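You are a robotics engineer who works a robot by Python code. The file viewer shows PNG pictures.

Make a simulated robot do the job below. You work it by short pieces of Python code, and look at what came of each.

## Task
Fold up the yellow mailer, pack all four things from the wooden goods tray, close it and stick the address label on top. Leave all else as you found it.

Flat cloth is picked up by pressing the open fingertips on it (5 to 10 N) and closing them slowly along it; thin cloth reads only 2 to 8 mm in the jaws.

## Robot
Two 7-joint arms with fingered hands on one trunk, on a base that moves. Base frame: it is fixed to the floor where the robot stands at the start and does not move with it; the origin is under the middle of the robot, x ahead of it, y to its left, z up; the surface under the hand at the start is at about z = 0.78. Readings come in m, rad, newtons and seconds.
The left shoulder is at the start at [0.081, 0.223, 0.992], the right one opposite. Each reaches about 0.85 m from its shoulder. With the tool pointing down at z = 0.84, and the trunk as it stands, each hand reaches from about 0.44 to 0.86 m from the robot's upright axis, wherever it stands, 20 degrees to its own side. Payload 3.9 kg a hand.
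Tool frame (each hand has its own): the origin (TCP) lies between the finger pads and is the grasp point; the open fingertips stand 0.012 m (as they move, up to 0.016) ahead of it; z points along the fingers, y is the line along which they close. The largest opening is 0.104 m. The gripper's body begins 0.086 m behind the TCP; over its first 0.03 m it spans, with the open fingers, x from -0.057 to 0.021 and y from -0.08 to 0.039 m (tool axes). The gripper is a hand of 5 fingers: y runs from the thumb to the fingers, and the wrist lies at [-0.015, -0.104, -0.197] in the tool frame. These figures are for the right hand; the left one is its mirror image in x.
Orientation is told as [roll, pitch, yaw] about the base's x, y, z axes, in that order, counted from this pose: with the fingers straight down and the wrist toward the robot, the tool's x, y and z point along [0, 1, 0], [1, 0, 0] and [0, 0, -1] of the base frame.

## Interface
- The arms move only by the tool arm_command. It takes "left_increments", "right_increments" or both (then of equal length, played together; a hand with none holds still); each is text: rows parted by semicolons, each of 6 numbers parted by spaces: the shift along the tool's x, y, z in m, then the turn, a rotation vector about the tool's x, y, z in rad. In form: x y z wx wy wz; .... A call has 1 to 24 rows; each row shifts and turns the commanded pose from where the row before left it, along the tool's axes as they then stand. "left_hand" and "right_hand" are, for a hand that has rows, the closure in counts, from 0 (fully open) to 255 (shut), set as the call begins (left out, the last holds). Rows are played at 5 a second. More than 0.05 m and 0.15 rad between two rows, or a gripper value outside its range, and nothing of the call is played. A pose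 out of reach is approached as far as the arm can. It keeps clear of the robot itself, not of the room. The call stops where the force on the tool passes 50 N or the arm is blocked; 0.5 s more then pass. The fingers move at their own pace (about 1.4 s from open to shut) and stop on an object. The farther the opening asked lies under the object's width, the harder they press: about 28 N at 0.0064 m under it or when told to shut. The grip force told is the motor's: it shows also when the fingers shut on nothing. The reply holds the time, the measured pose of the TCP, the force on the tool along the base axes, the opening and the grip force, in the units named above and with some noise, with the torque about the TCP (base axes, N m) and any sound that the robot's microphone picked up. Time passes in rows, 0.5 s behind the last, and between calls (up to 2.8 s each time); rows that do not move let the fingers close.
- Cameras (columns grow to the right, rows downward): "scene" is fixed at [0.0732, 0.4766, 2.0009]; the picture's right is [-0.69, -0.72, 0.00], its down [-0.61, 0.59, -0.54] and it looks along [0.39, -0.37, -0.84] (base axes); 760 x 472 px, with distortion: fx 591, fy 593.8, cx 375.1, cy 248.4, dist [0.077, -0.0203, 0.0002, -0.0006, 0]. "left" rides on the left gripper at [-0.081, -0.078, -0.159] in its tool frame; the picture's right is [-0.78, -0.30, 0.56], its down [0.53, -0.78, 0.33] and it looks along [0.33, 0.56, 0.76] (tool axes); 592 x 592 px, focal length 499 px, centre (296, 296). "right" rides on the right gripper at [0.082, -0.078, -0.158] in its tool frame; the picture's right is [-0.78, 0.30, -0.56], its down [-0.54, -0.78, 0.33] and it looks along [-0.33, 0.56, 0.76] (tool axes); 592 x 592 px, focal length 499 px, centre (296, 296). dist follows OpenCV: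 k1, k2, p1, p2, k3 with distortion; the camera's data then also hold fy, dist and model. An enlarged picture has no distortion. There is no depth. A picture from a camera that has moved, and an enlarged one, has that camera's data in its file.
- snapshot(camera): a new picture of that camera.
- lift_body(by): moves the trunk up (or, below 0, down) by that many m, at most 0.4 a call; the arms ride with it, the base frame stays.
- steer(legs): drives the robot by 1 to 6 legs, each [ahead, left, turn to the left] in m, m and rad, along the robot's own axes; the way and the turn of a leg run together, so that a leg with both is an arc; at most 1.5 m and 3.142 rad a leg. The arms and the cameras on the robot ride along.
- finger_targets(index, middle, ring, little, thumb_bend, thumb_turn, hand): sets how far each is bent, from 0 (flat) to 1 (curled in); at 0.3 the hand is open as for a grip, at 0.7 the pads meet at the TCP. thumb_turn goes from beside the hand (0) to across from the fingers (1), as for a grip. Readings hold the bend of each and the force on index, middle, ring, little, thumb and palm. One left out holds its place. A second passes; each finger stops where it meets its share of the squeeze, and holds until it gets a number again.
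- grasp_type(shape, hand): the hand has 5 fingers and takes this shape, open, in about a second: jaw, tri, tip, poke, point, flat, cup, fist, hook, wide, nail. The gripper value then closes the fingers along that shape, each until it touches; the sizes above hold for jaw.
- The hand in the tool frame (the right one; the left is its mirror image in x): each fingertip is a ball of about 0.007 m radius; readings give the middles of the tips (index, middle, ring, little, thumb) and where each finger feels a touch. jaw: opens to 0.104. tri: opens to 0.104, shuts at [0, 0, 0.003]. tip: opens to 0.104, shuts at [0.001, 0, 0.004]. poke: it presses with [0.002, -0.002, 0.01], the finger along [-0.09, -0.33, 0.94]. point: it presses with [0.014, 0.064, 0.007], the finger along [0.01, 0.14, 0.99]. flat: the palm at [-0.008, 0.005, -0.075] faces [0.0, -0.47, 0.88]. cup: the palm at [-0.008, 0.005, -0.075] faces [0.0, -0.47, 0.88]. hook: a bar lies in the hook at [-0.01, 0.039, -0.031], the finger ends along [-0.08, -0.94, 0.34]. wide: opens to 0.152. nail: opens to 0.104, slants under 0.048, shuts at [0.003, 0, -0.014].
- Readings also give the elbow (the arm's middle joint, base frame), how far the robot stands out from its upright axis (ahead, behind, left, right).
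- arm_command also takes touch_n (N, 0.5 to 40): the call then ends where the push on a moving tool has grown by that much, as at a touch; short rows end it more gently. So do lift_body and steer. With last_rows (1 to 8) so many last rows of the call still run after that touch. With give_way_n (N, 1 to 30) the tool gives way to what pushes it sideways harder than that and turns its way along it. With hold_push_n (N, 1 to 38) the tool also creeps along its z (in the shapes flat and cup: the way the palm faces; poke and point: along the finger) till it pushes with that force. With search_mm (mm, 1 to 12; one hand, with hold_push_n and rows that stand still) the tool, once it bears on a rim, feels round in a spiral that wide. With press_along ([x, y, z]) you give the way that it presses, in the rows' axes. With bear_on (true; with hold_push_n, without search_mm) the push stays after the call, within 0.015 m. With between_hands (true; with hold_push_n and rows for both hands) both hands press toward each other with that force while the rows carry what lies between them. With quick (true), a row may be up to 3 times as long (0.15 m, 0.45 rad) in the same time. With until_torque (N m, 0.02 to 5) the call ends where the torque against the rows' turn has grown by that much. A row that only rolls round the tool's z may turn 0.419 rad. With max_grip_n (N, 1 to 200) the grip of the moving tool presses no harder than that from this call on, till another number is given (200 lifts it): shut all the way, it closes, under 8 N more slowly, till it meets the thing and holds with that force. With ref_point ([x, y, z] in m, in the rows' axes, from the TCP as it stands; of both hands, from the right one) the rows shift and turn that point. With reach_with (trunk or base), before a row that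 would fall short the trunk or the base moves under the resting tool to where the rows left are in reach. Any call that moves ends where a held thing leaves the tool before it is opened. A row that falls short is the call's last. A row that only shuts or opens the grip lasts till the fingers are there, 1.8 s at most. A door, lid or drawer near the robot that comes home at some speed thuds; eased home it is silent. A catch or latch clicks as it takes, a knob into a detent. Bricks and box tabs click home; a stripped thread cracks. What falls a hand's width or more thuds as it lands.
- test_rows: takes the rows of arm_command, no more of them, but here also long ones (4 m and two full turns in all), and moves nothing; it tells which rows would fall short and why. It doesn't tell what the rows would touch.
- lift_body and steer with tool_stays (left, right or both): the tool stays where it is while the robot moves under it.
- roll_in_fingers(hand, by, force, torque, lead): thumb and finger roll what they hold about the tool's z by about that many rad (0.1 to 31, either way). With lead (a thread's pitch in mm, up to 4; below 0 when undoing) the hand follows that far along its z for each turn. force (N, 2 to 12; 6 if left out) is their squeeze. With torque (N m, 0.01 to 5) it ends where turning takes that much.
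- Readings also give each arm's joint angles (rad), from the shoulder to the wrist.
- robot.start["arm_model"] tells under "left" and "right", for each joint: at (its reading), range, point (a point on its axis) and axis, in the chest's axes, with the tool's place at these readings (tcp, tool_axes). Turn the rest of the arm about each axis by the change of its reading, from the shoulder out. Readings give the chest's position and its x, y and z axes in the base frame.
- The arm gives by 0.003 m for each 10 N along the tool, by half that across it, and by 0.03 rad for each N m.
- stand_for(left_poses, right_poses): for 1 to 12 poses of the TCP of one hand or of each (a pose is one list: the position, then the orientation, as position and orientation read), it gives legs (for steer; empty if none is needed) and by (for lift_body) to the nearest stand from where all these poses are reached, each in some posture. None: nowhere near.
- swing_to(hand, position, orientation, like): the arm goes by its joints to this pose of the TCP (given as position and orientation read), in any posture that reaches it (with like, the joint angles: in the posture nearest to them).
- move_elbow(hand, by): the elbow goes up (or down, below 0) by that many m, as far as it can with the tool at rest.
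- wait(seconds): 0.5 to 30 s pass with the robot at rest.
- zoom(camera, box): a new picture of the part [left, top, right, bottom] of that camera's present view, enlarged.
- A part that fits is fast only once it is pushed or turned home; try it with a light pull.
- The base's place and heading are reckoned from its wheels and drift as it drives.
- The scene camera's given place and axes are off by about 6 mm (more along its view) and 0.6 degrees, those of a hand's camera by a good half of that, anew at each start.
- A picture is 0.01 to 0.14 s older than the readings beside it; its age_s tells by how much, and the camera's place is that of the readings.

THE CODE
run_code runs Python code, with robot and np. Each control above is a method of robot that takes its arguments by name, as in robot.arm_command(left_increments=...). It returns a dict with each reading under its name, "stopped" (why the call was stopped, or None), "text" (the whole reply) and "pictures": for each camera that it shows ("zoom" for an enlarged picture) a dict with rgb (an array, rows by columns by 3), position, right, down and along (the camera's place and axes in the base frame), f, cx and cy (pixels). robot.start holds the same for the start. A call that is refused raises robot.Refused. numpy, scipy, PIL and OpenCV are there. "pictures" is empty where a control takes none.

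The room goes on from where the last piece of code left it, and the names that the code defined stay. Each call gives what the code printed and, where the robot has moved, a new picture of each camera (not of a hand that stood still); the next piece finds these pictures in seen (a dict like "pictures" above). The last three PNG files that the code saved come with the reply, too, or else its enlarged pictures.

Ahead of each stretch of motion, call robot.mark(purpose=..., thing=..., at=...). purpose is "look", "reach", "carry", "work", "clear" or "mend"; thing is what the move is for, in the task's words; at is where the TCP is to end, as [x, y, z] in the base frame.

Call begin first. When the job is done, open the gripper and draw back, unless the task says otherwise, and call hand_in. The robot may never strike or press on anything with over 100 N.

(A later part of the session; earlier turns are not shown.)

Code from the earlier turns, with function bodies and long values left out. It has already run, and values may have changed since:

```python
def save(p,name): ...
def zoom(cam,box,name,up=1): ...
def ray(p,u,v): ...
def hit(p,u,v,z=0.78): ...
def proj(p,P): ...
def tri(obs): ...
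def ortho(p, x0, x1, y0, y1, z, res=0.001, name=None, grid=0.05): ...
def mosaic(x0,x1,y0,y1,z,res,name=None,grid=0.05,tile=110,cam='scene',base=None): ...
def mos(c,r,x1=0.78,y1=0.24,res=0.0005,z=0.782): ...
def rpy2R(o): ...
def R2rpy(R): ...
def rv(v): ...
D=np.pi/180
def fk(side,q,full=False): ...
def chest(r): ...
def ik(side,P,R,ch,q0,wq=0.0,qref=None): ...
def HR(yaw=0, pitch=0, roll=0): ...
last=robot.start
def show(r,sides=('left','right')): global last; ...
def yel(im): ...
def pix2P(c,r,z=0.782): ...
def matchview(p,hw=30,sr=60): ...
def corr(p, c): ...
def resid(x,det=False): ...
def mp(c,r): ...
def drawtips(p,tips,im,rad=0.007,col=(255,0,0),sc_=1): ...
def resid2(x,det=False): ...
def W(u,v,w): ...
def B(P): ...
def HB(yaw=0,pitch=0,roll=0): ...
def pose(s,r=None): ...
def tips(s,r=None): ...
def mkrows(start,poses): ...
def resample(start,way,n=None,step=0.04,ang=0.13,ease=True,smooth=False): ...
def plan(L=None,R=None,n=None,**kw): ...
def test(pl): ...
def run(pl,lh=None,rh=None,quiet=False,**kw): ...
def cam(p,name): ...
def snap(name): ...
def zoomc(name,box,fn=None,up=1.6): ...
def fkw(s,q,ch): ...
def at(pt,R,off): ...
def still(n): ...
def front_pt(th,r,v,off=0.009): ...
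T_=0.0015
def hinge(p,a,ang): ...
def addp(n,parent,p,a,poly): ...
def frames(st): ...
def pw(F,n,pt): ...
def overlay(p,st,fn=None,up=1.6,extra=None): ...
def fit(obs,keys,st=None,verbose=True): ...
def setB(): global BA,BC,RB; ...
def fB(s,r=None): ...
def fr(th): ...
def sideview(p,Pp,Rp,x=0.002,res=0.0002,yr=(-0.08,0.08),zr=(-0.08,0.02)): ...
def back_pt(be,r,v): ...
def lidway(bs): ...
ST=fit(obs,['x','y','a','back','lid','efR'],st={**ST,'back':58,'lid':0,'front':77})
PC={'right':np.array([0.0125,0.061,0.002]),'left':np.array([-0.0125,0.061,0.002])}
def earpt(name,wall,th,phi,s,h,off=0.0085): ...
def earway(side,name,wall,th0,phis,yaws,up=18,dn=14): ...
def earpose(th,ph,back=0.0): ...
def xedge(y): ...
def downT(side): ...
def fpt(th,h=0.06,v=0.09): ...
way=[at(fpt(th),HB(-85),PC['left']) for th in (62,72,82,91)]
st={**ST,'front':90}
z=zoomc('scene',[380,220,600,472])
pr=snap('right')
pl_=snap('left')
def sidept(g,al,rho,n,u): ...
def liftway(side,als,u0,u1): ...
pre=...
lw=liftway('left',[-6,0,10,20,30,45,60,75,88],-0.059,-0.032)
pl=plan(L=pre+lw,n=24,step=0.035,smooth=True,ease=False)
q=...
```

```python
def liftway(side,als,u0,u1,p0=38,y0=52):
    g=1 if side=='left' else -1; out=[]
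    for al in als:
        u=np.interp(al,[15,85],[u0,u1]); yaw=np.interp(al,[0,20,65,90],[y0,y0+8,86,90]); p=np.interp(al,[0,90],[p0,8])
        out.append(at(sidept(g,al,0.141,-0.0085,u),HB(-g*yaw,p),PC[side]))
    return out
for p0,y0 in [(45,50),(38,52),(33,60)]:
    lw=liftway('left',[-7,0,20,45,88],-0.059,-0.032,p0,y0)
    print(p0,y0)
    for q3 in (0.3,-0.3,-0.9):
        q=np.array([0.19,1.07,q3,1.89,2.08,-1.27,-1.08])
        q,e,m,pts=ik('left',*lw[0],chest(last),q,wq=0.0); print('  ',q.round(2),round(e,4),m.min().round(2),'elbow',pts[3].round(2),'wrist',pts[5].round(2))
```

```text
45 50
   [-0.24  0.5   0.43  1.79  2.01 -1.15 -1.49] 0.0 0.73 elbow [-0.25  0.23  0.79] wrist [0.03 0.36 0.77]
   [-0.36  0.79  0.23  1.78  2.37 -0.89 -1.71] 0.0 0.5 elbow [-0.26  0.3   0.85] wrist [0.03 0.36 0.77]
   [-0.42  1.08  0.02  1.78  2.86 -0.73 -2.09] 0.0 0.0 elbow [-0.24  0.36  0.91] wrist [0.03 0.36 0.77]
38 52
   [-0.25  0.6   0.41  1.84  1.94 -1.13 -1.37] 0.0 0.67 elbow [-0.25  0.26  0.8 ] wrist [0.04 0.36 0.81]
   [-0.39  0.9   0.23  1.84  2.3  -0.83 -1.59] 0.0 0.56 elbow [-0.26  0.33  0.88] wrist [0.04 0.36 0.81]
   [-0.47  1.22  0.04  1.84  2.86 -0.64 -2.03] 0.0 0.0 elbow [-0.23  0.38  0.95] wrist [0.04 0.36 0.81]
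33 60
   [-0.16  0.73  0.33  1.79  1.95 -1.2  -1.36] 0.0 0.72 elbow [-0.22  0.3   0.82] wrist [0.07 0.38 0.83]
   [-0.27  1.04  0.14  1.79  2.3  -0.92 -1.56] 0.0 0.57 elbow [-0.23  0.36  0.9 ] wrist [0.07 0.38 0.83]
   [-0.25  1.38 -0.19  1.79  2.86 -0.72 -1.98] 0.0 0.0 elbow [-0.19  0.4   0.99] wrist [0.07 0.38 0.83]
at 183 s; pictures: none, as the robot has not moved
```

```python
pre=[at((-0.108,0.10,0.06),HB(-84,2),PC['left']),at((-0.125,0.17,0.05),HB(-74,13),PC['left']),at((-0.108,0.255,0.018),HB(-60,29),PC['left']),at((-0.078,0.292,-0.016),HB(-52,38),PC['left'])]
pl=plan(L=pre,step=0.03,smooth=True); print(len(pl['left'])); t=test(pl)
if 'every row is in reach' in t['text']:
    robot.mark(purpose="reach",thing="left side wall of the yellow mailer",at=list(map(float,pre[-1][0])))
    r=run(pl); print(fB('left'),fB('right'),'tip',B(tips('left')[0]))
    st={**ST,'front':77}
    z=zoomc('scene',[380,220,600,472]); overlay(z,st,'a.png',up=1.4); pr=snap('right'); overlay(pr,st,'b.png'); pl_=snap('left'); overlay(pl_,st,'c.png')
```

```text
10
every row is in reach
left fingertips at the last pose, as now bent (base frame): [[0.172, 0.193, 0.761], [0.123, 0.273, 0.764], [0.131, 0.288, 0.766], [0.137, 0.299, 0.769], [0.139, 0.22, 0.763]]
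  >> left joints allow a turn about the tool's z of : [2.269, -2.618]
left t=187.3 P [0.146  0.2372 0.7224] rpy [ -0.5 -38.2 -44.2] F [0.2, -0.2, 0.0] w 0.0 ff [0.0, 0.0, 0.0, 0.0, 0.0, 0.0]
   left B [-0.0991  0.3378 -0.0566] err mm [-1.1 -3.  -1.2] deg 0.5 q [-0.26  0.55  0.55  1.82  1.94 -1.27 -1.37] elbow [-0.255, 0.2479, 0.796]
[ 0.2 -0.2  0. ] [-1.5 -1.8 19.5] tip [-0.0787  0.2903 -0.0177]
at 187 s; pictures: scene, left, a.png, b.png, c.png
```

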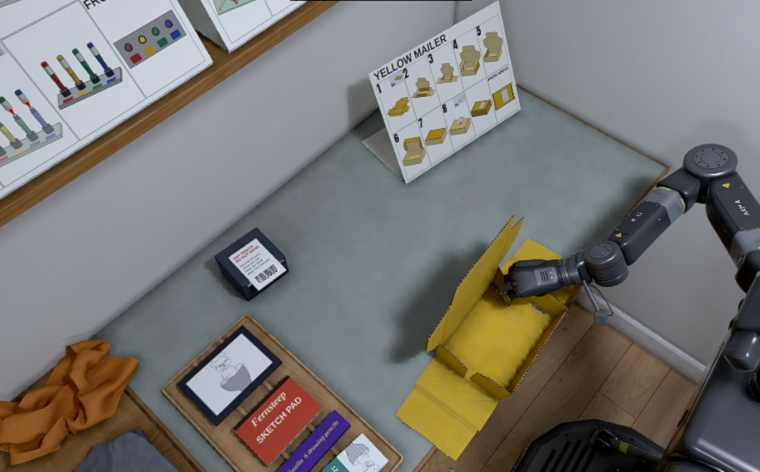

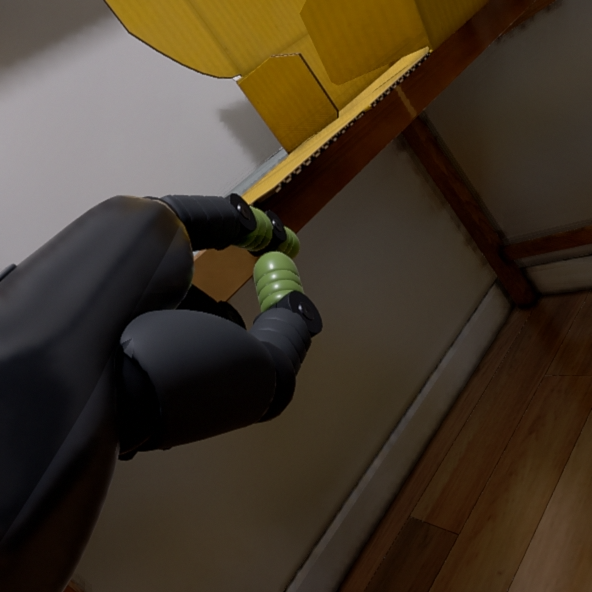

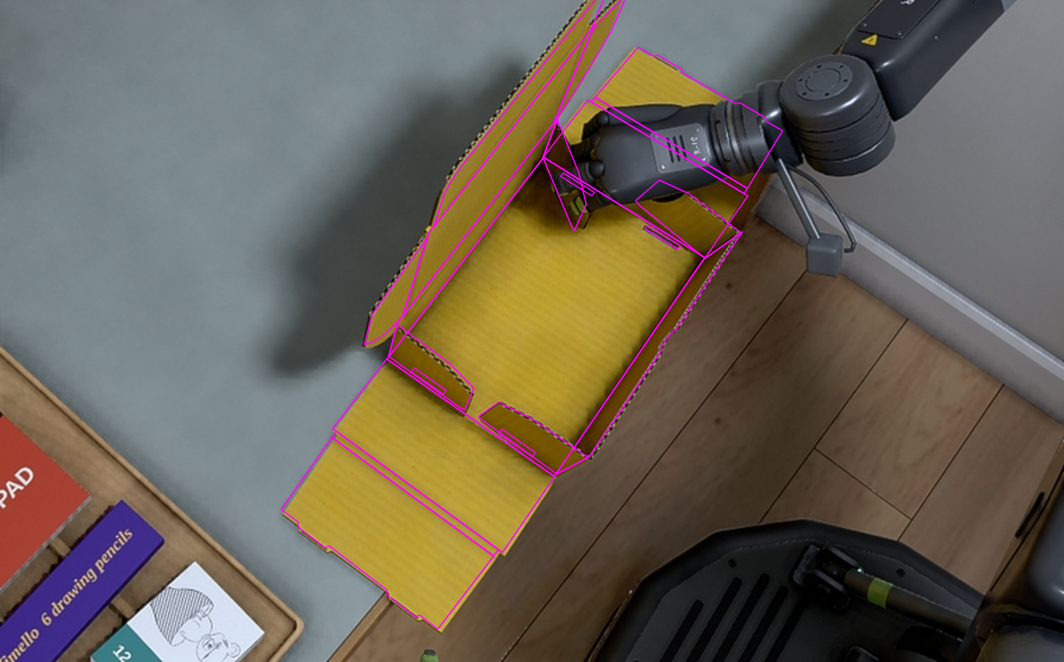

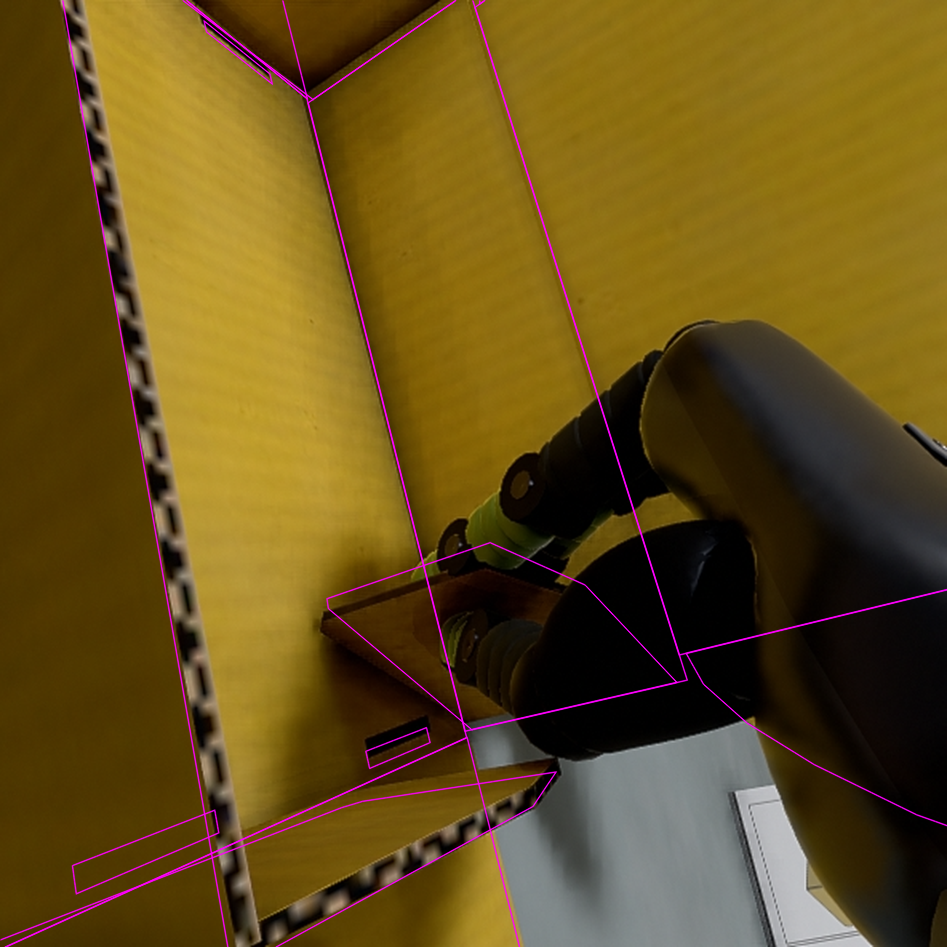

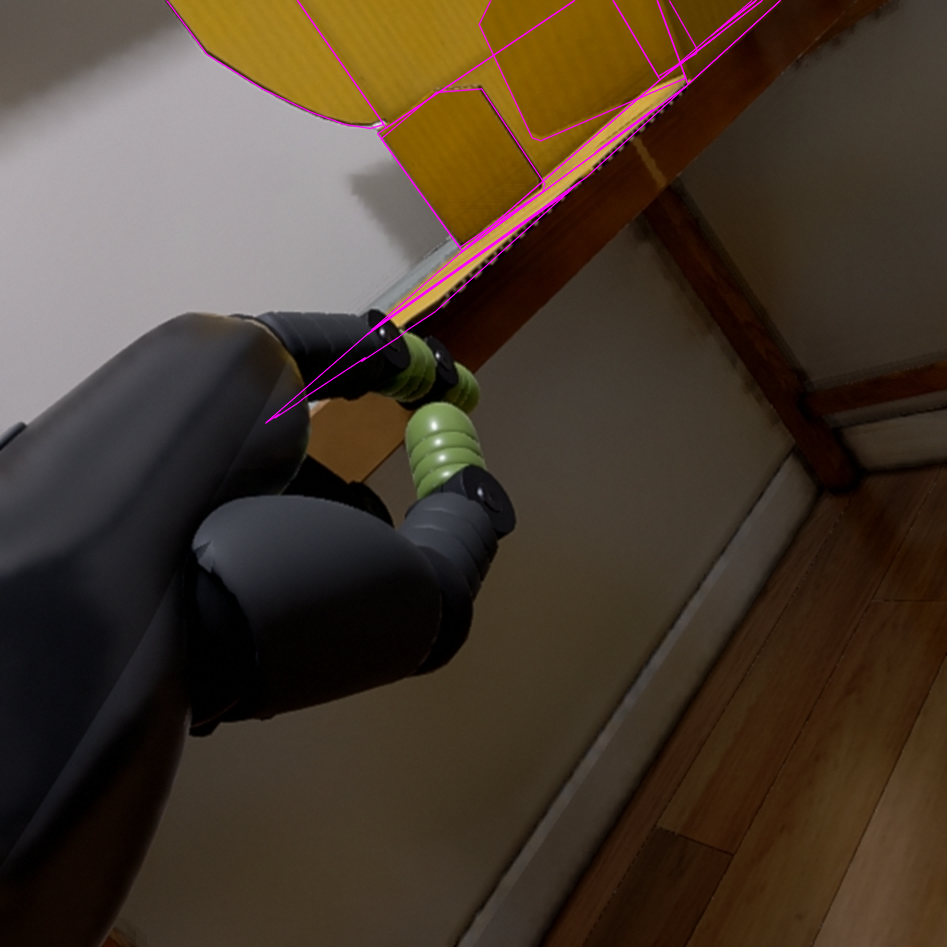

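```python
ST['front']=77
lw=[at((-0.064,0.272,-0.024),HB(-52,38),PC['left'])]+liftway('left',[-5,0,10,20,30,45,60,75,88],-0.056,-0.032,38,52)
pl=plan(L=lw,step=0.02,ang=0.09,smooth=True); print(len(pl['left'])); t=test(pl)
if 'every row is in reach' in t['text']:
    robot.mark(purpose="work",thing="left side wall of the yellow mailer",at=list(map(float,lw[-1][0])))
    r=run(pl); print(fB('left'),fB('right'),'tip',B(tips('left')[0]))
    st={**ST,'sideL':88,'efL':90}
    z=zoomc('scene',[380,220,600,472]); overlay(z,st,'a.png',up=1.4); pr=snap('right'); overlay(pr,st,'b.png'); pl_=snap('left'); overlay(pl_,st,'c.png')
```

```text
17
every row is in reach
left fingertips at the last pose, as now bent (base frame): [[0.24, 0.044, 0.919], [0.252, 0.124, 0.966], [0.268, 0.129, 0.971], [0.279, 0.132, 0.975], [0.231, 0.079, 0.941]]
  >> left joints allow a turn about the tool's z of : [2.443, -3.84]
left t=191.1 P [0.2455 0.1104 0.9099] rpy [  0.1  -8.3 -82.2] F [-0.5, 0.6, -0.1] w 0.0 ff [1.4, 0.0, 0.1, 0.1, 0.0, 0.0]
   left B [-0.0165  0.1994  0.1309] err mm [ 1.   2.8 -0.9] deg 0.5 q [ 0.99  0.8  -0.39  1.86  1.8  -1.68 -0.71] elbow [0.0188, 0.3359, 0.908]
[-0.4  0.7 -0.1] [-2.2 -2.1 20.6] tip [-0.0316  0.1363  0.1402]
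at 191 s; pictures: scene, left, a.png, b.png, c.png
```

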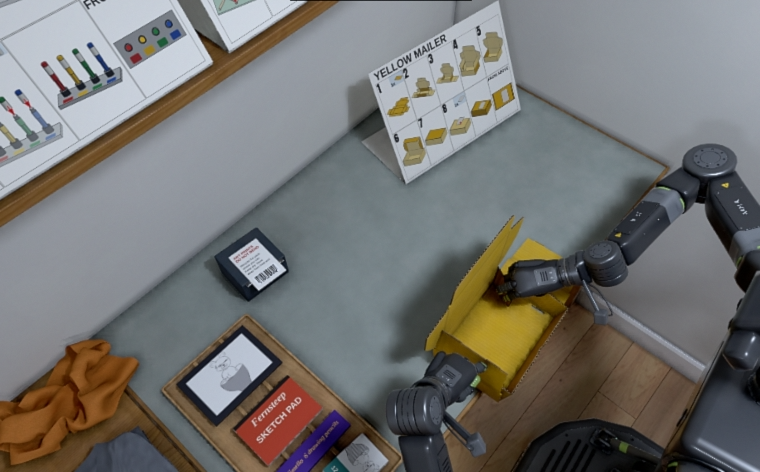

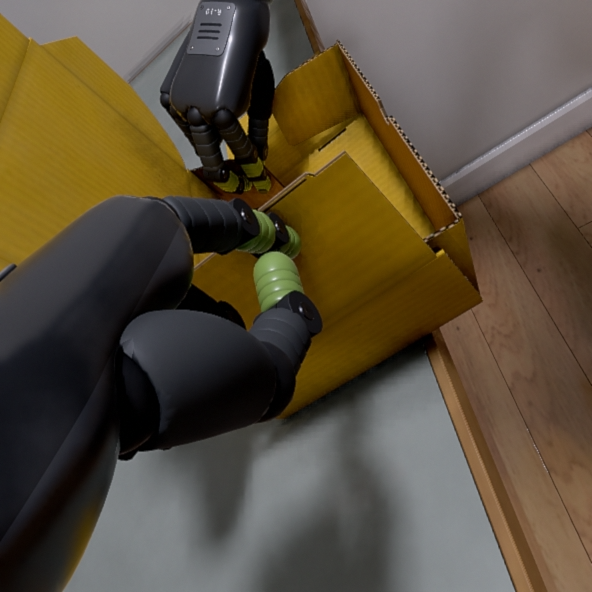

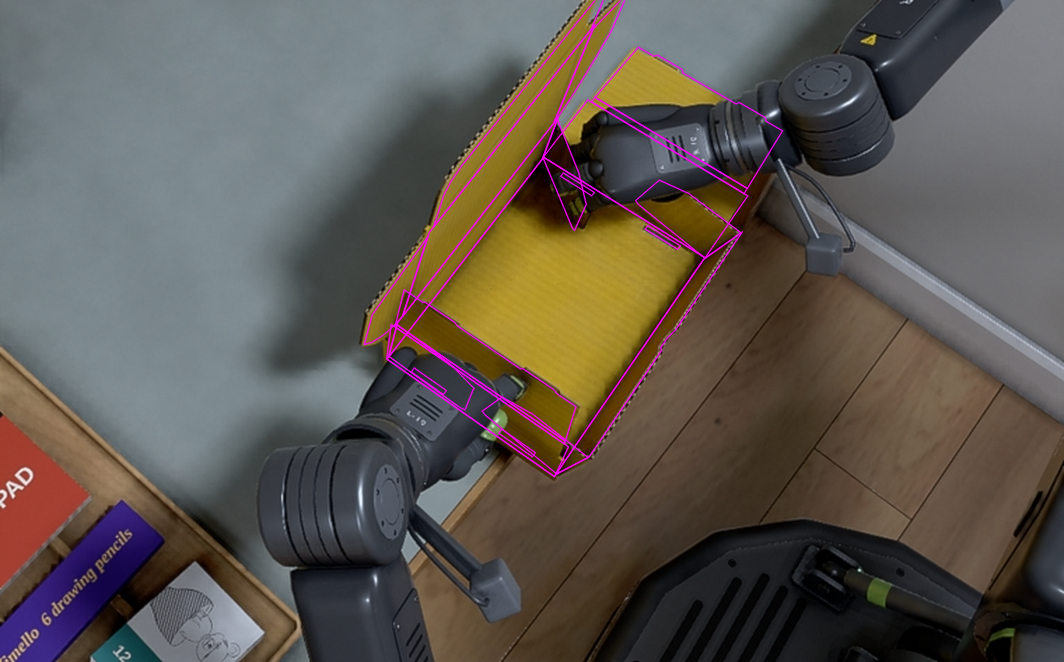

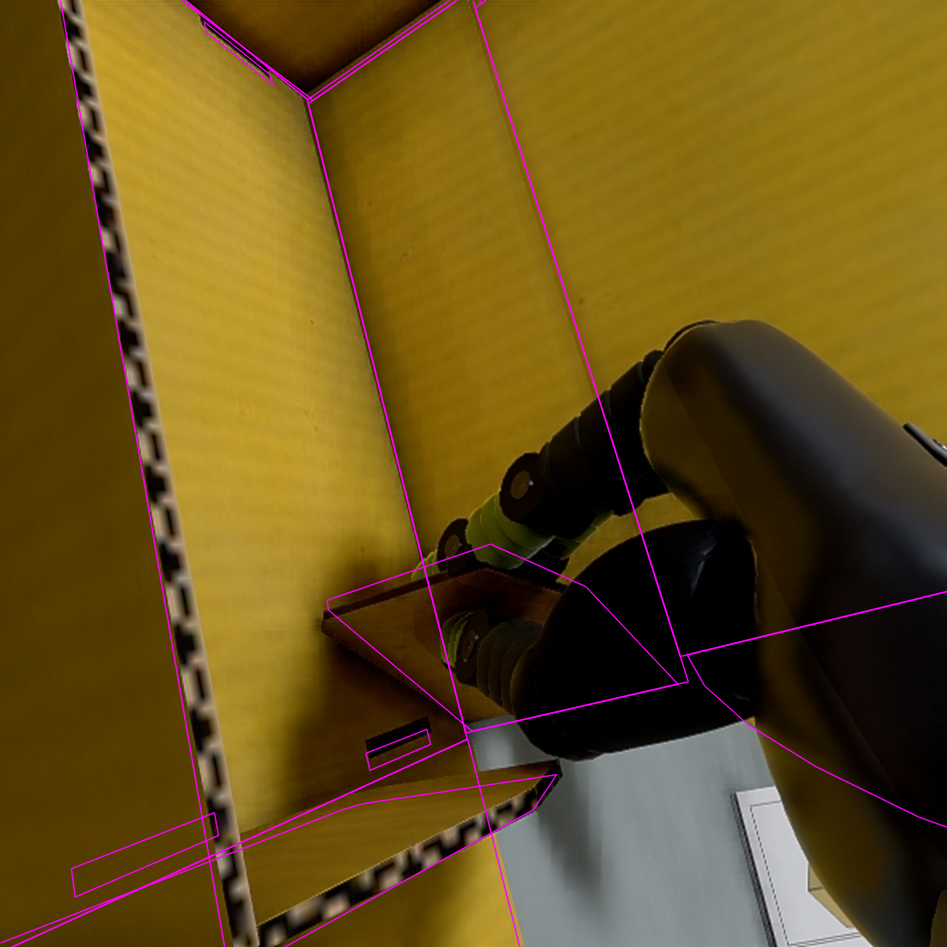

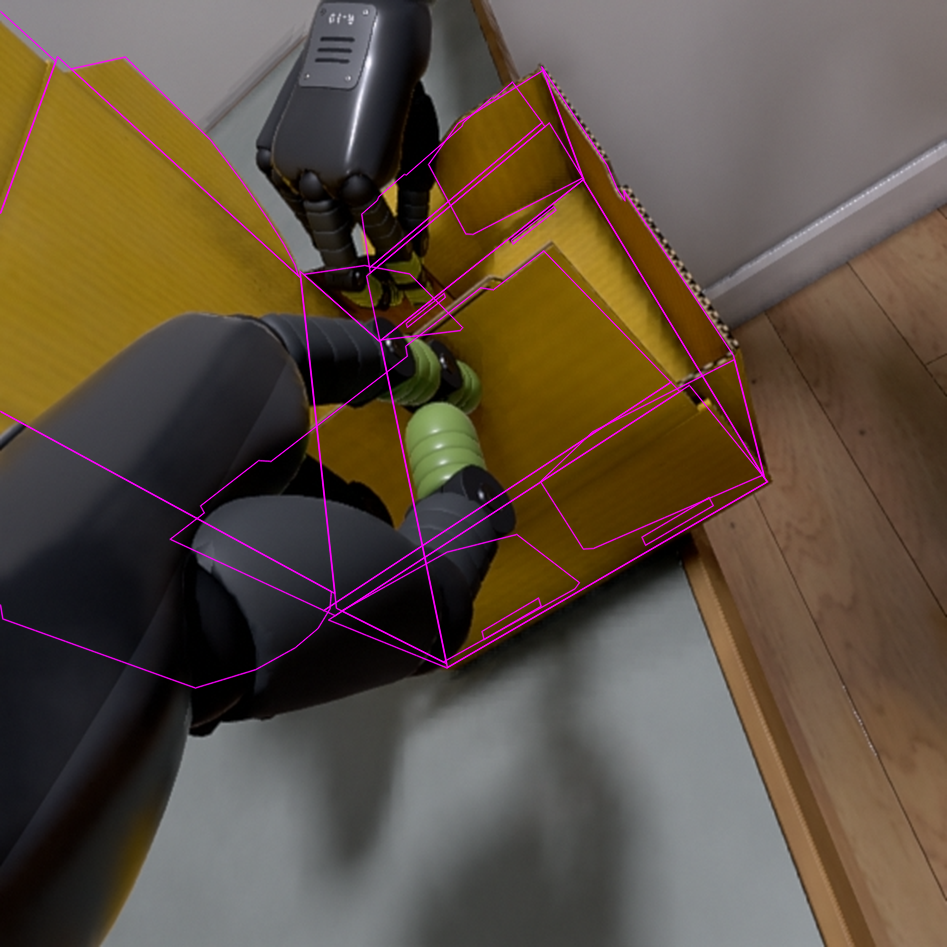

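```python
r=show(robot.grasp_type(shape='jaw',hand='left'),['left'])
print(r['left_fingertips'],r['left_bend']); print(B(tips('left')).round(3))
st={**ST,'sideL':84,'stripL':5,'efL':90}
pl_=snap('left'); overlay(pl_,st,'c.png'); z=zoomc('scene',[400,300,560,440]); overlay(z,st,'a.png',up=1.4)
```

```text
left t=192.0 P [0.2456 0.1104 0.91  ] rpy [  0.1  -8.4 -82.2] F [-0.4, 1.0, 0.0] w 0.0985 ff [0.1, 0.9, 0.1, 0.0, 0.0, 0.0]
[[-0.0072, 0.0582, 0.0032], [0.0111, 0.0534, 0.0046], [0.0279, 0.0542, 0.002], [0.0433, 0.0467, -0.0139], [-0.0024, -0.0538, 0.0049]] [0.3, 0.34, 0.34, 0.42, 0.32, 0.96]
[[-0.023  0.141  0.136]
 [-0.005  0.146  0.134]
 [ 0.012  0.146  0.137]
 [ 0.027  0.156  0.152]
 [-0.019  0.252  0.118]]
at 192 s; pictures: scene, left, c.png, a.png
```

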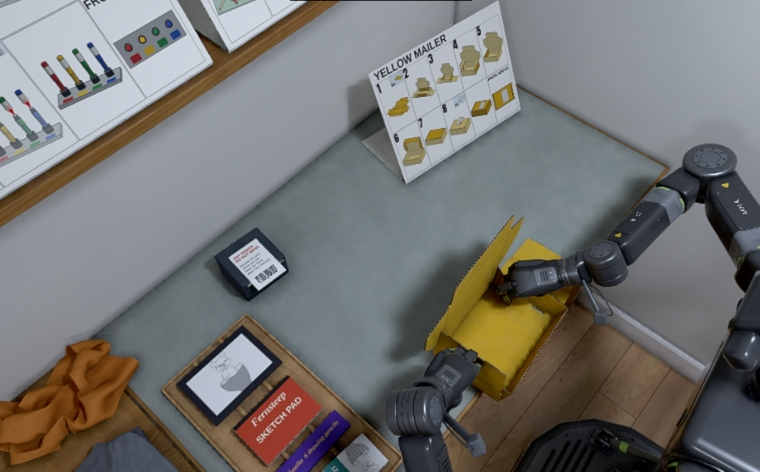

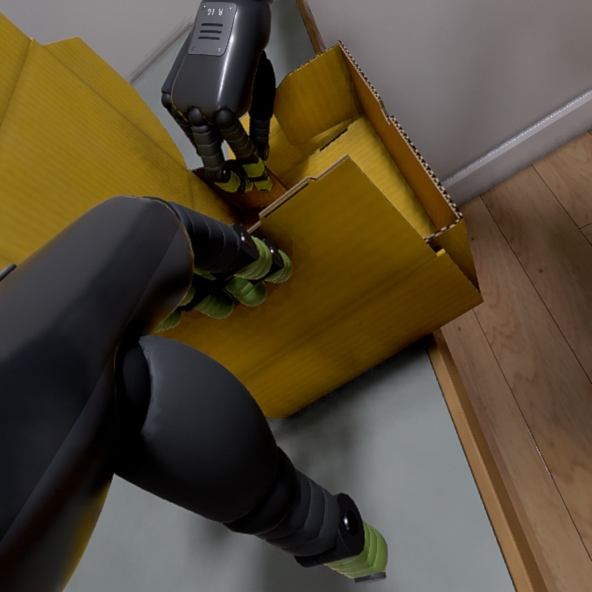

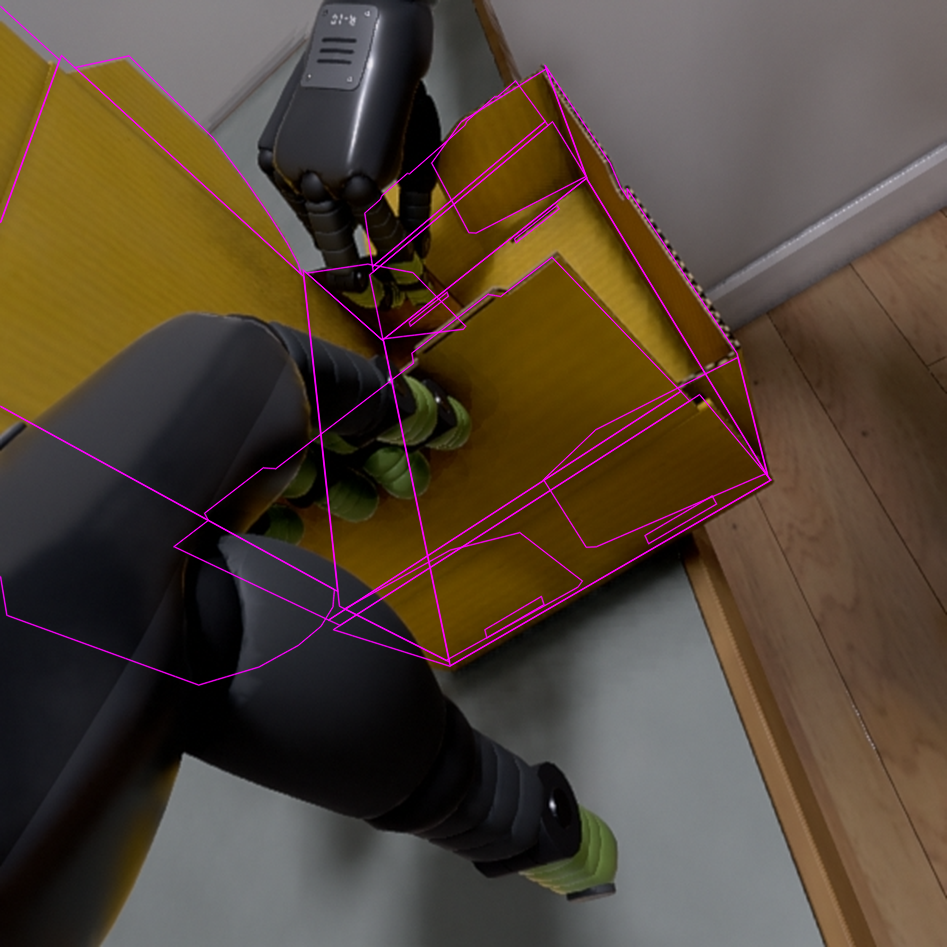

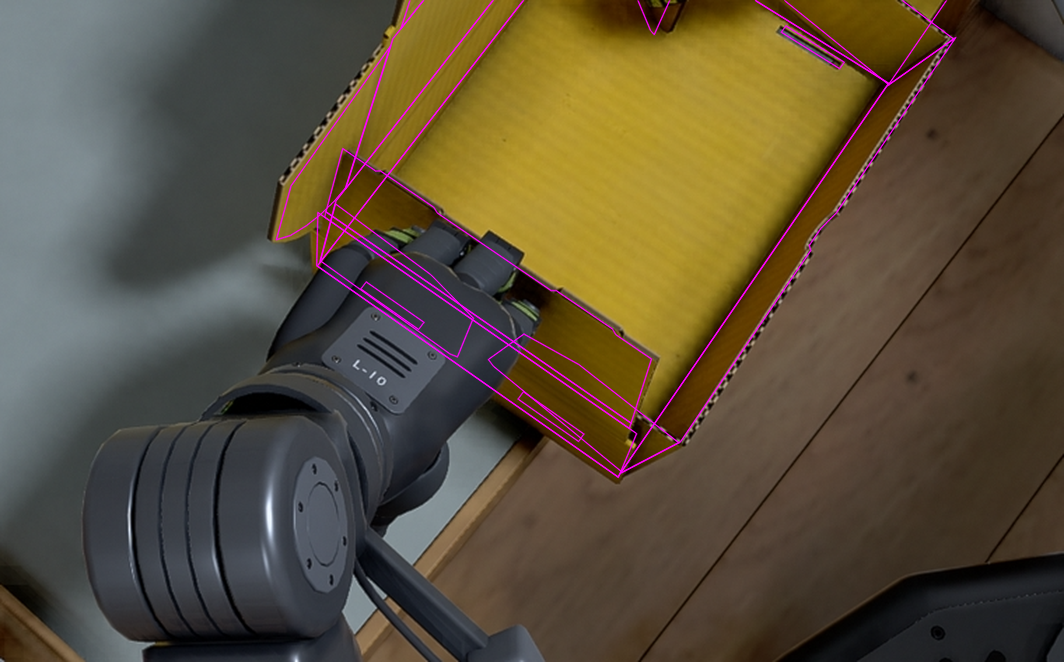

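```python
FM={'left':np.array([0.011,0.059,0.004]),'right':np.array([-0.011,0.059,0.004])}
def rollpt(g,be,u,r=None,off=0.011):
    b=be*D; r=np.interp(be,[0,90,165,180],[0.061,0.053,0.045,0.044]) if r is None else r
    return np.array([u,g*(0.117-r*np.sin(b)+off*np.cos(b)),0.076+r*np.cos(b)+off*np.sin(b)])
def rollway(side,bes,u=-0.004,yf=0.059):
    g=1 if side=='left' else -1
    return [at(rollpt(g,be,u),HB(-g*90,np.interp(be,[0,30,110],[11,11,0])),FM[side]+np.array([0,(yf if np.isscalar(yf) else yf[i])-0.059,0])) for i,be in enumerate(bes)]
rw=rollway('left',[0,15,30,45,60,75,92])
pl=plan(L=rw,step=0.012,smooth=True); print(len(pl['left'])); t=test(pl)
if 'every row is in reach' in t['text']:
    robot.mark(purpose="work",thing="left inner wall of the yellow mailer",at=list(map(float,rw[-1][0])))
    r=run(pl); print(fB('left'),fB('right'),'tips',B(tips('left')).round(3))
    st={**ST,'sideL':90,'stripL':60,'innerL':32,'efL':90}
    z=zoomc('scene',[400,280,580,440]); overlay(z,st,'a.png',up=1.4); pr=snap('right'); overlay(pr,st,'b.png'); pl_=snap('left'); overlay(pl_,st,'c.png')
```

```text
10
every row is in reach
left fingertips at the last pose, as now bent (base frame): [[0.257, -0.026, 0.865], [0.274, -0.023, 0.864], [0.291, -0.023, 0.868], [0.305, -0.017, 0.886], [0.248, 0.09, 0.861]]
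  >> left joints allow a turn about the tool's z of : [2.618, -3.142]
left t=194.8 P [0.2557 0.0324 0.8678] rpy [ -0.2  -2.7 -82.8] F [0.4, 0.9, 2.5] w 0.1033 ff [0.1, 3.0, 0.0, 0.1, 0.1, 0.0]
   left B [-0.0163  0.1208  0.0888] err mm [-1.  -2.4  2.2] deg 0.3 q [ 1.03  0.64 -0.59  1.92  1.58 -1.62 -0.58] elbow [0.0545, 0.2983, 0.8925]
[0.5 0.8 2.5] [-2.2 -0.8 21. ] tips [[-0.022  0.065  0.088]
 [-0.006  0.059  0.088]
 [ 0.011  0.062  0.092]
 [ 0.026  0.065  0.11 ]
 [-0.016  0.181  0.084]]
at 195 s; pictures: scene, left, a.png, b.png, c.png
```

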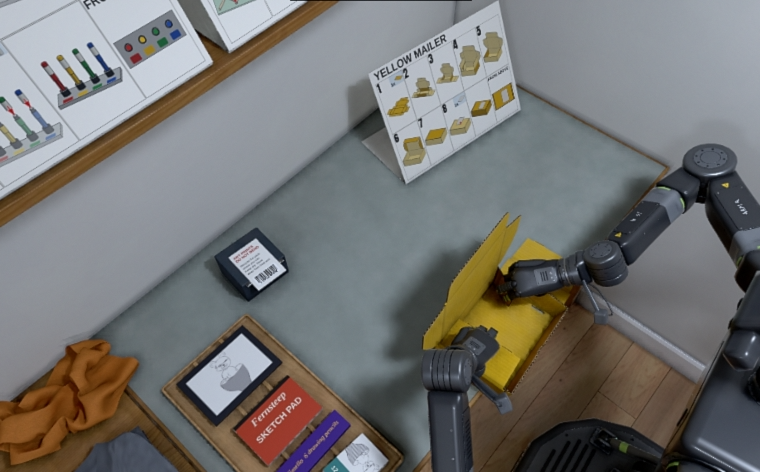

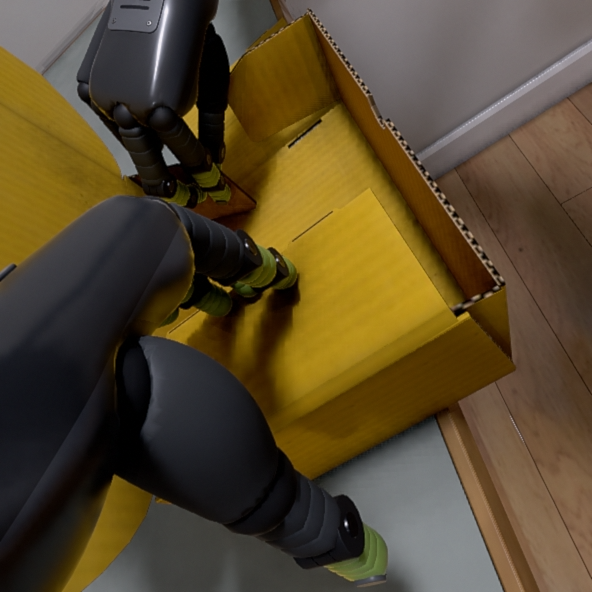

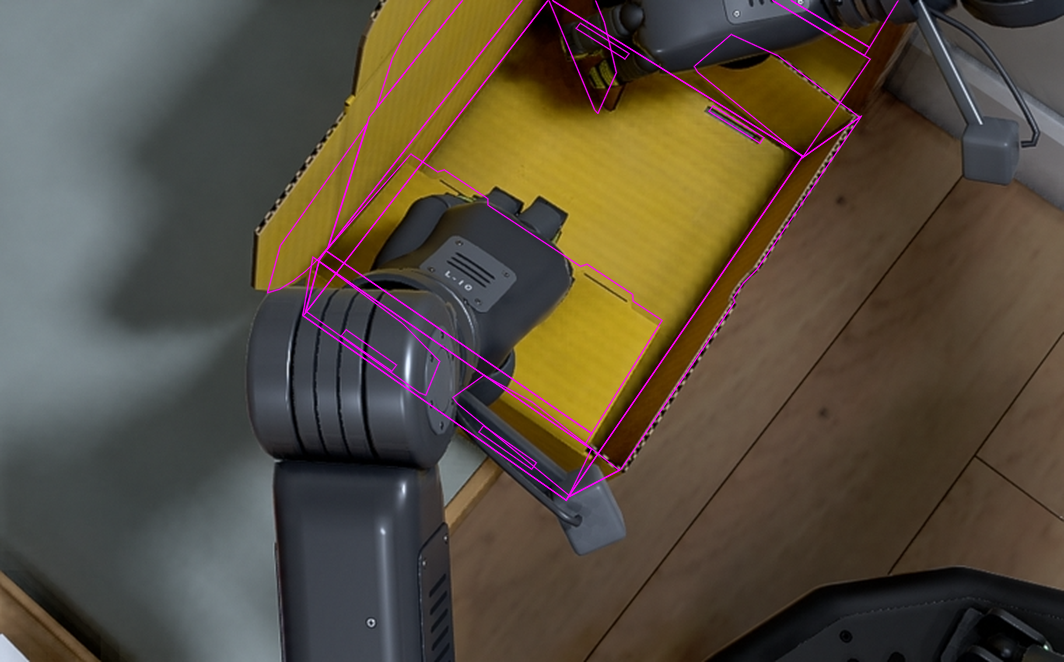

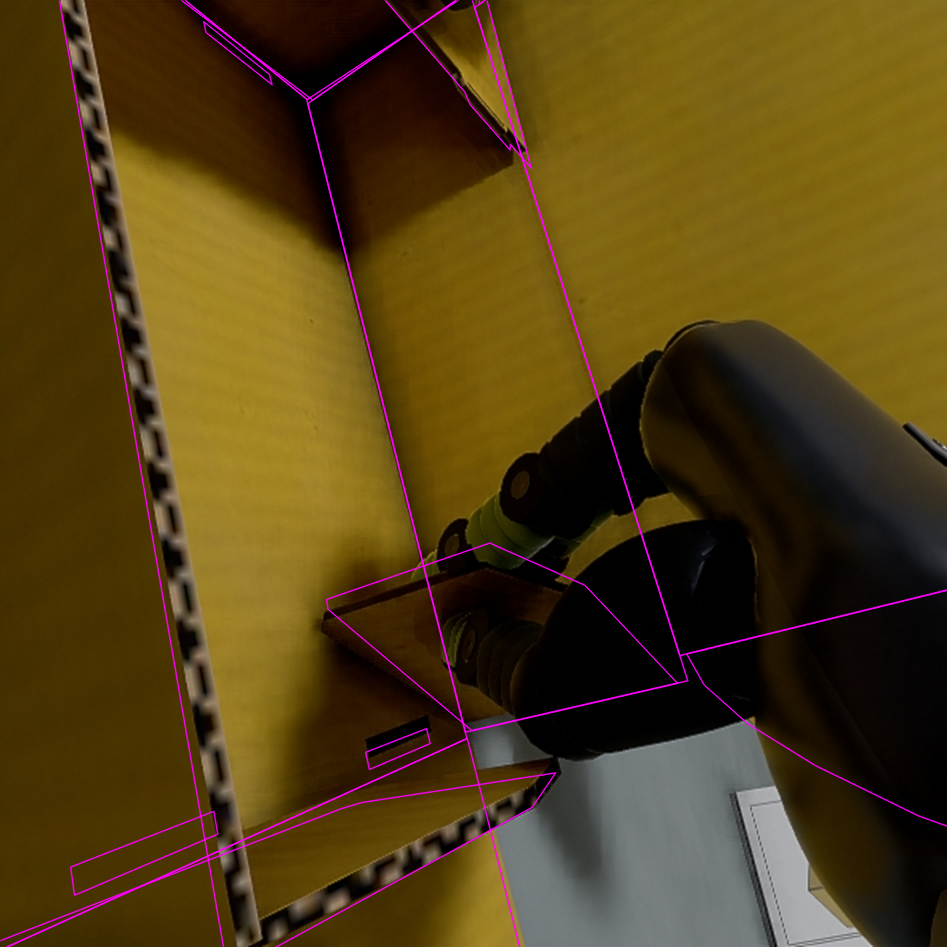

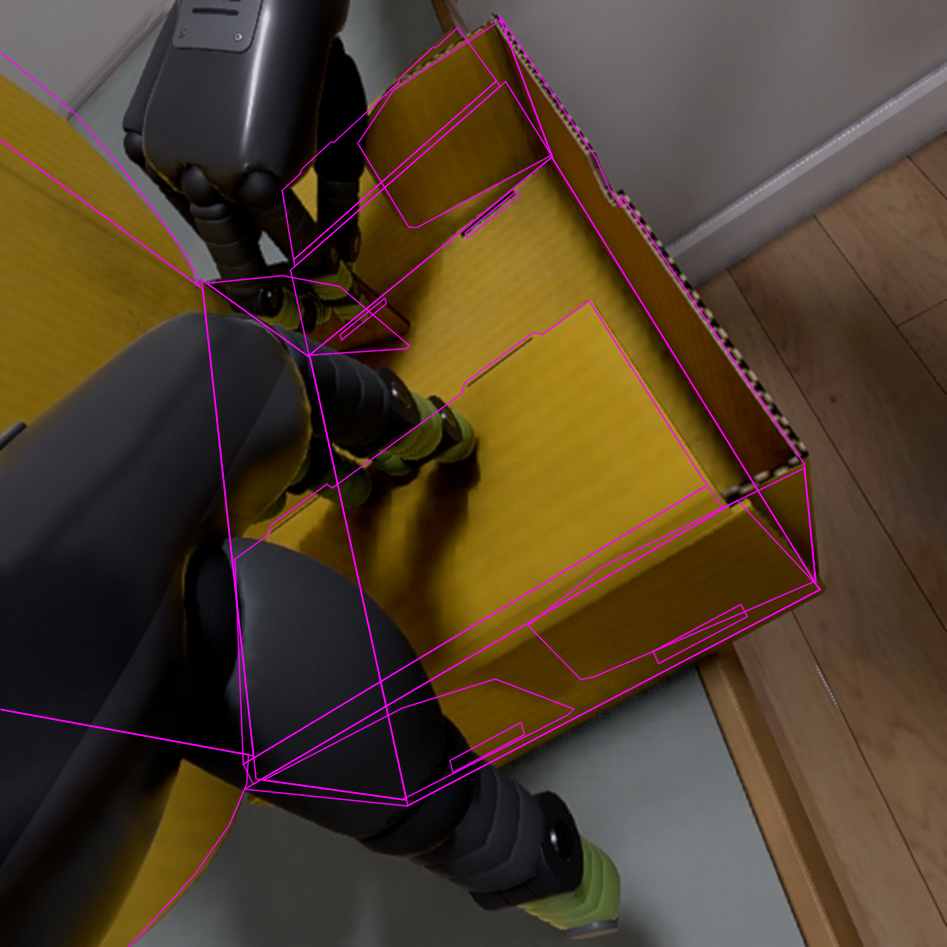

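```python
ST['lid']=-3
bes=[99,108,119,130,141,151,160]; yf=[0.052,0.045,0.042,0.042,0.042,0.042,0.042]
rw=rollway('left',bes,yf=yf)
for P,R in rw: print(B(P).round(3))
pl={'left':rw}
r=run(pl,lh=83,max_grip_n=30); print(fB('left'),fB('right'),'tips',B(tips('left')).round(3))
st={**ST,'sideL':90,'stripL':90,'innerL':70,'efL':90}
z=zoomc('scene',[400,280,580,440]); overlay(z,st,'a.png',up=1.4); pr=snap('right'); overlay(pr,st,'b.png'); pl_=snap('left'); overlay(pl_,st,'c.png')
```

```text
[-0.015  0.116  0.081]
[-0.015  0.11   0.074]
[-0.015  0.11   0.065]
[-0.015  0.115  0.057]
[-0.015  0.121  0.05 ]
[-0.015  0.127  0.045]
[-0.015  0.133  0.041]
  >> left joints allow a turn about the tool's z of : [2.793, -1.745]
left t=196.8 P [0.2564 0.0314 0.8418] rpy [  1.7  -5.2 -83.1] F [0.8, -15.5, 43.4] w 0.0787 ff [13.0, 27.4, 5.2, 0.0, 0.1, 0.0]
   left B [-0.0158  0.1197  0.0628] err mm [  0.9 -13.4  21.8] deg 5.5 q [ 0.94  0.67 -0.58  1.92  1.56 -1.54 -0.68] elbow [0.0363, 0.3027, 0.8802]
[ -1.2 -15.5  43.4] [-0.7 -2.2 20.8] tips [[-0.022  0.068  0.065]
 [-0.005  0.067  0.066]
 [ 0.012  0.073  0.068]
 [ 0.026  0.076  0.081]
 [-0.015  0.162  0.056]]
at 199 s; pictures: scene, left, a.png, b.png, c.png
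```

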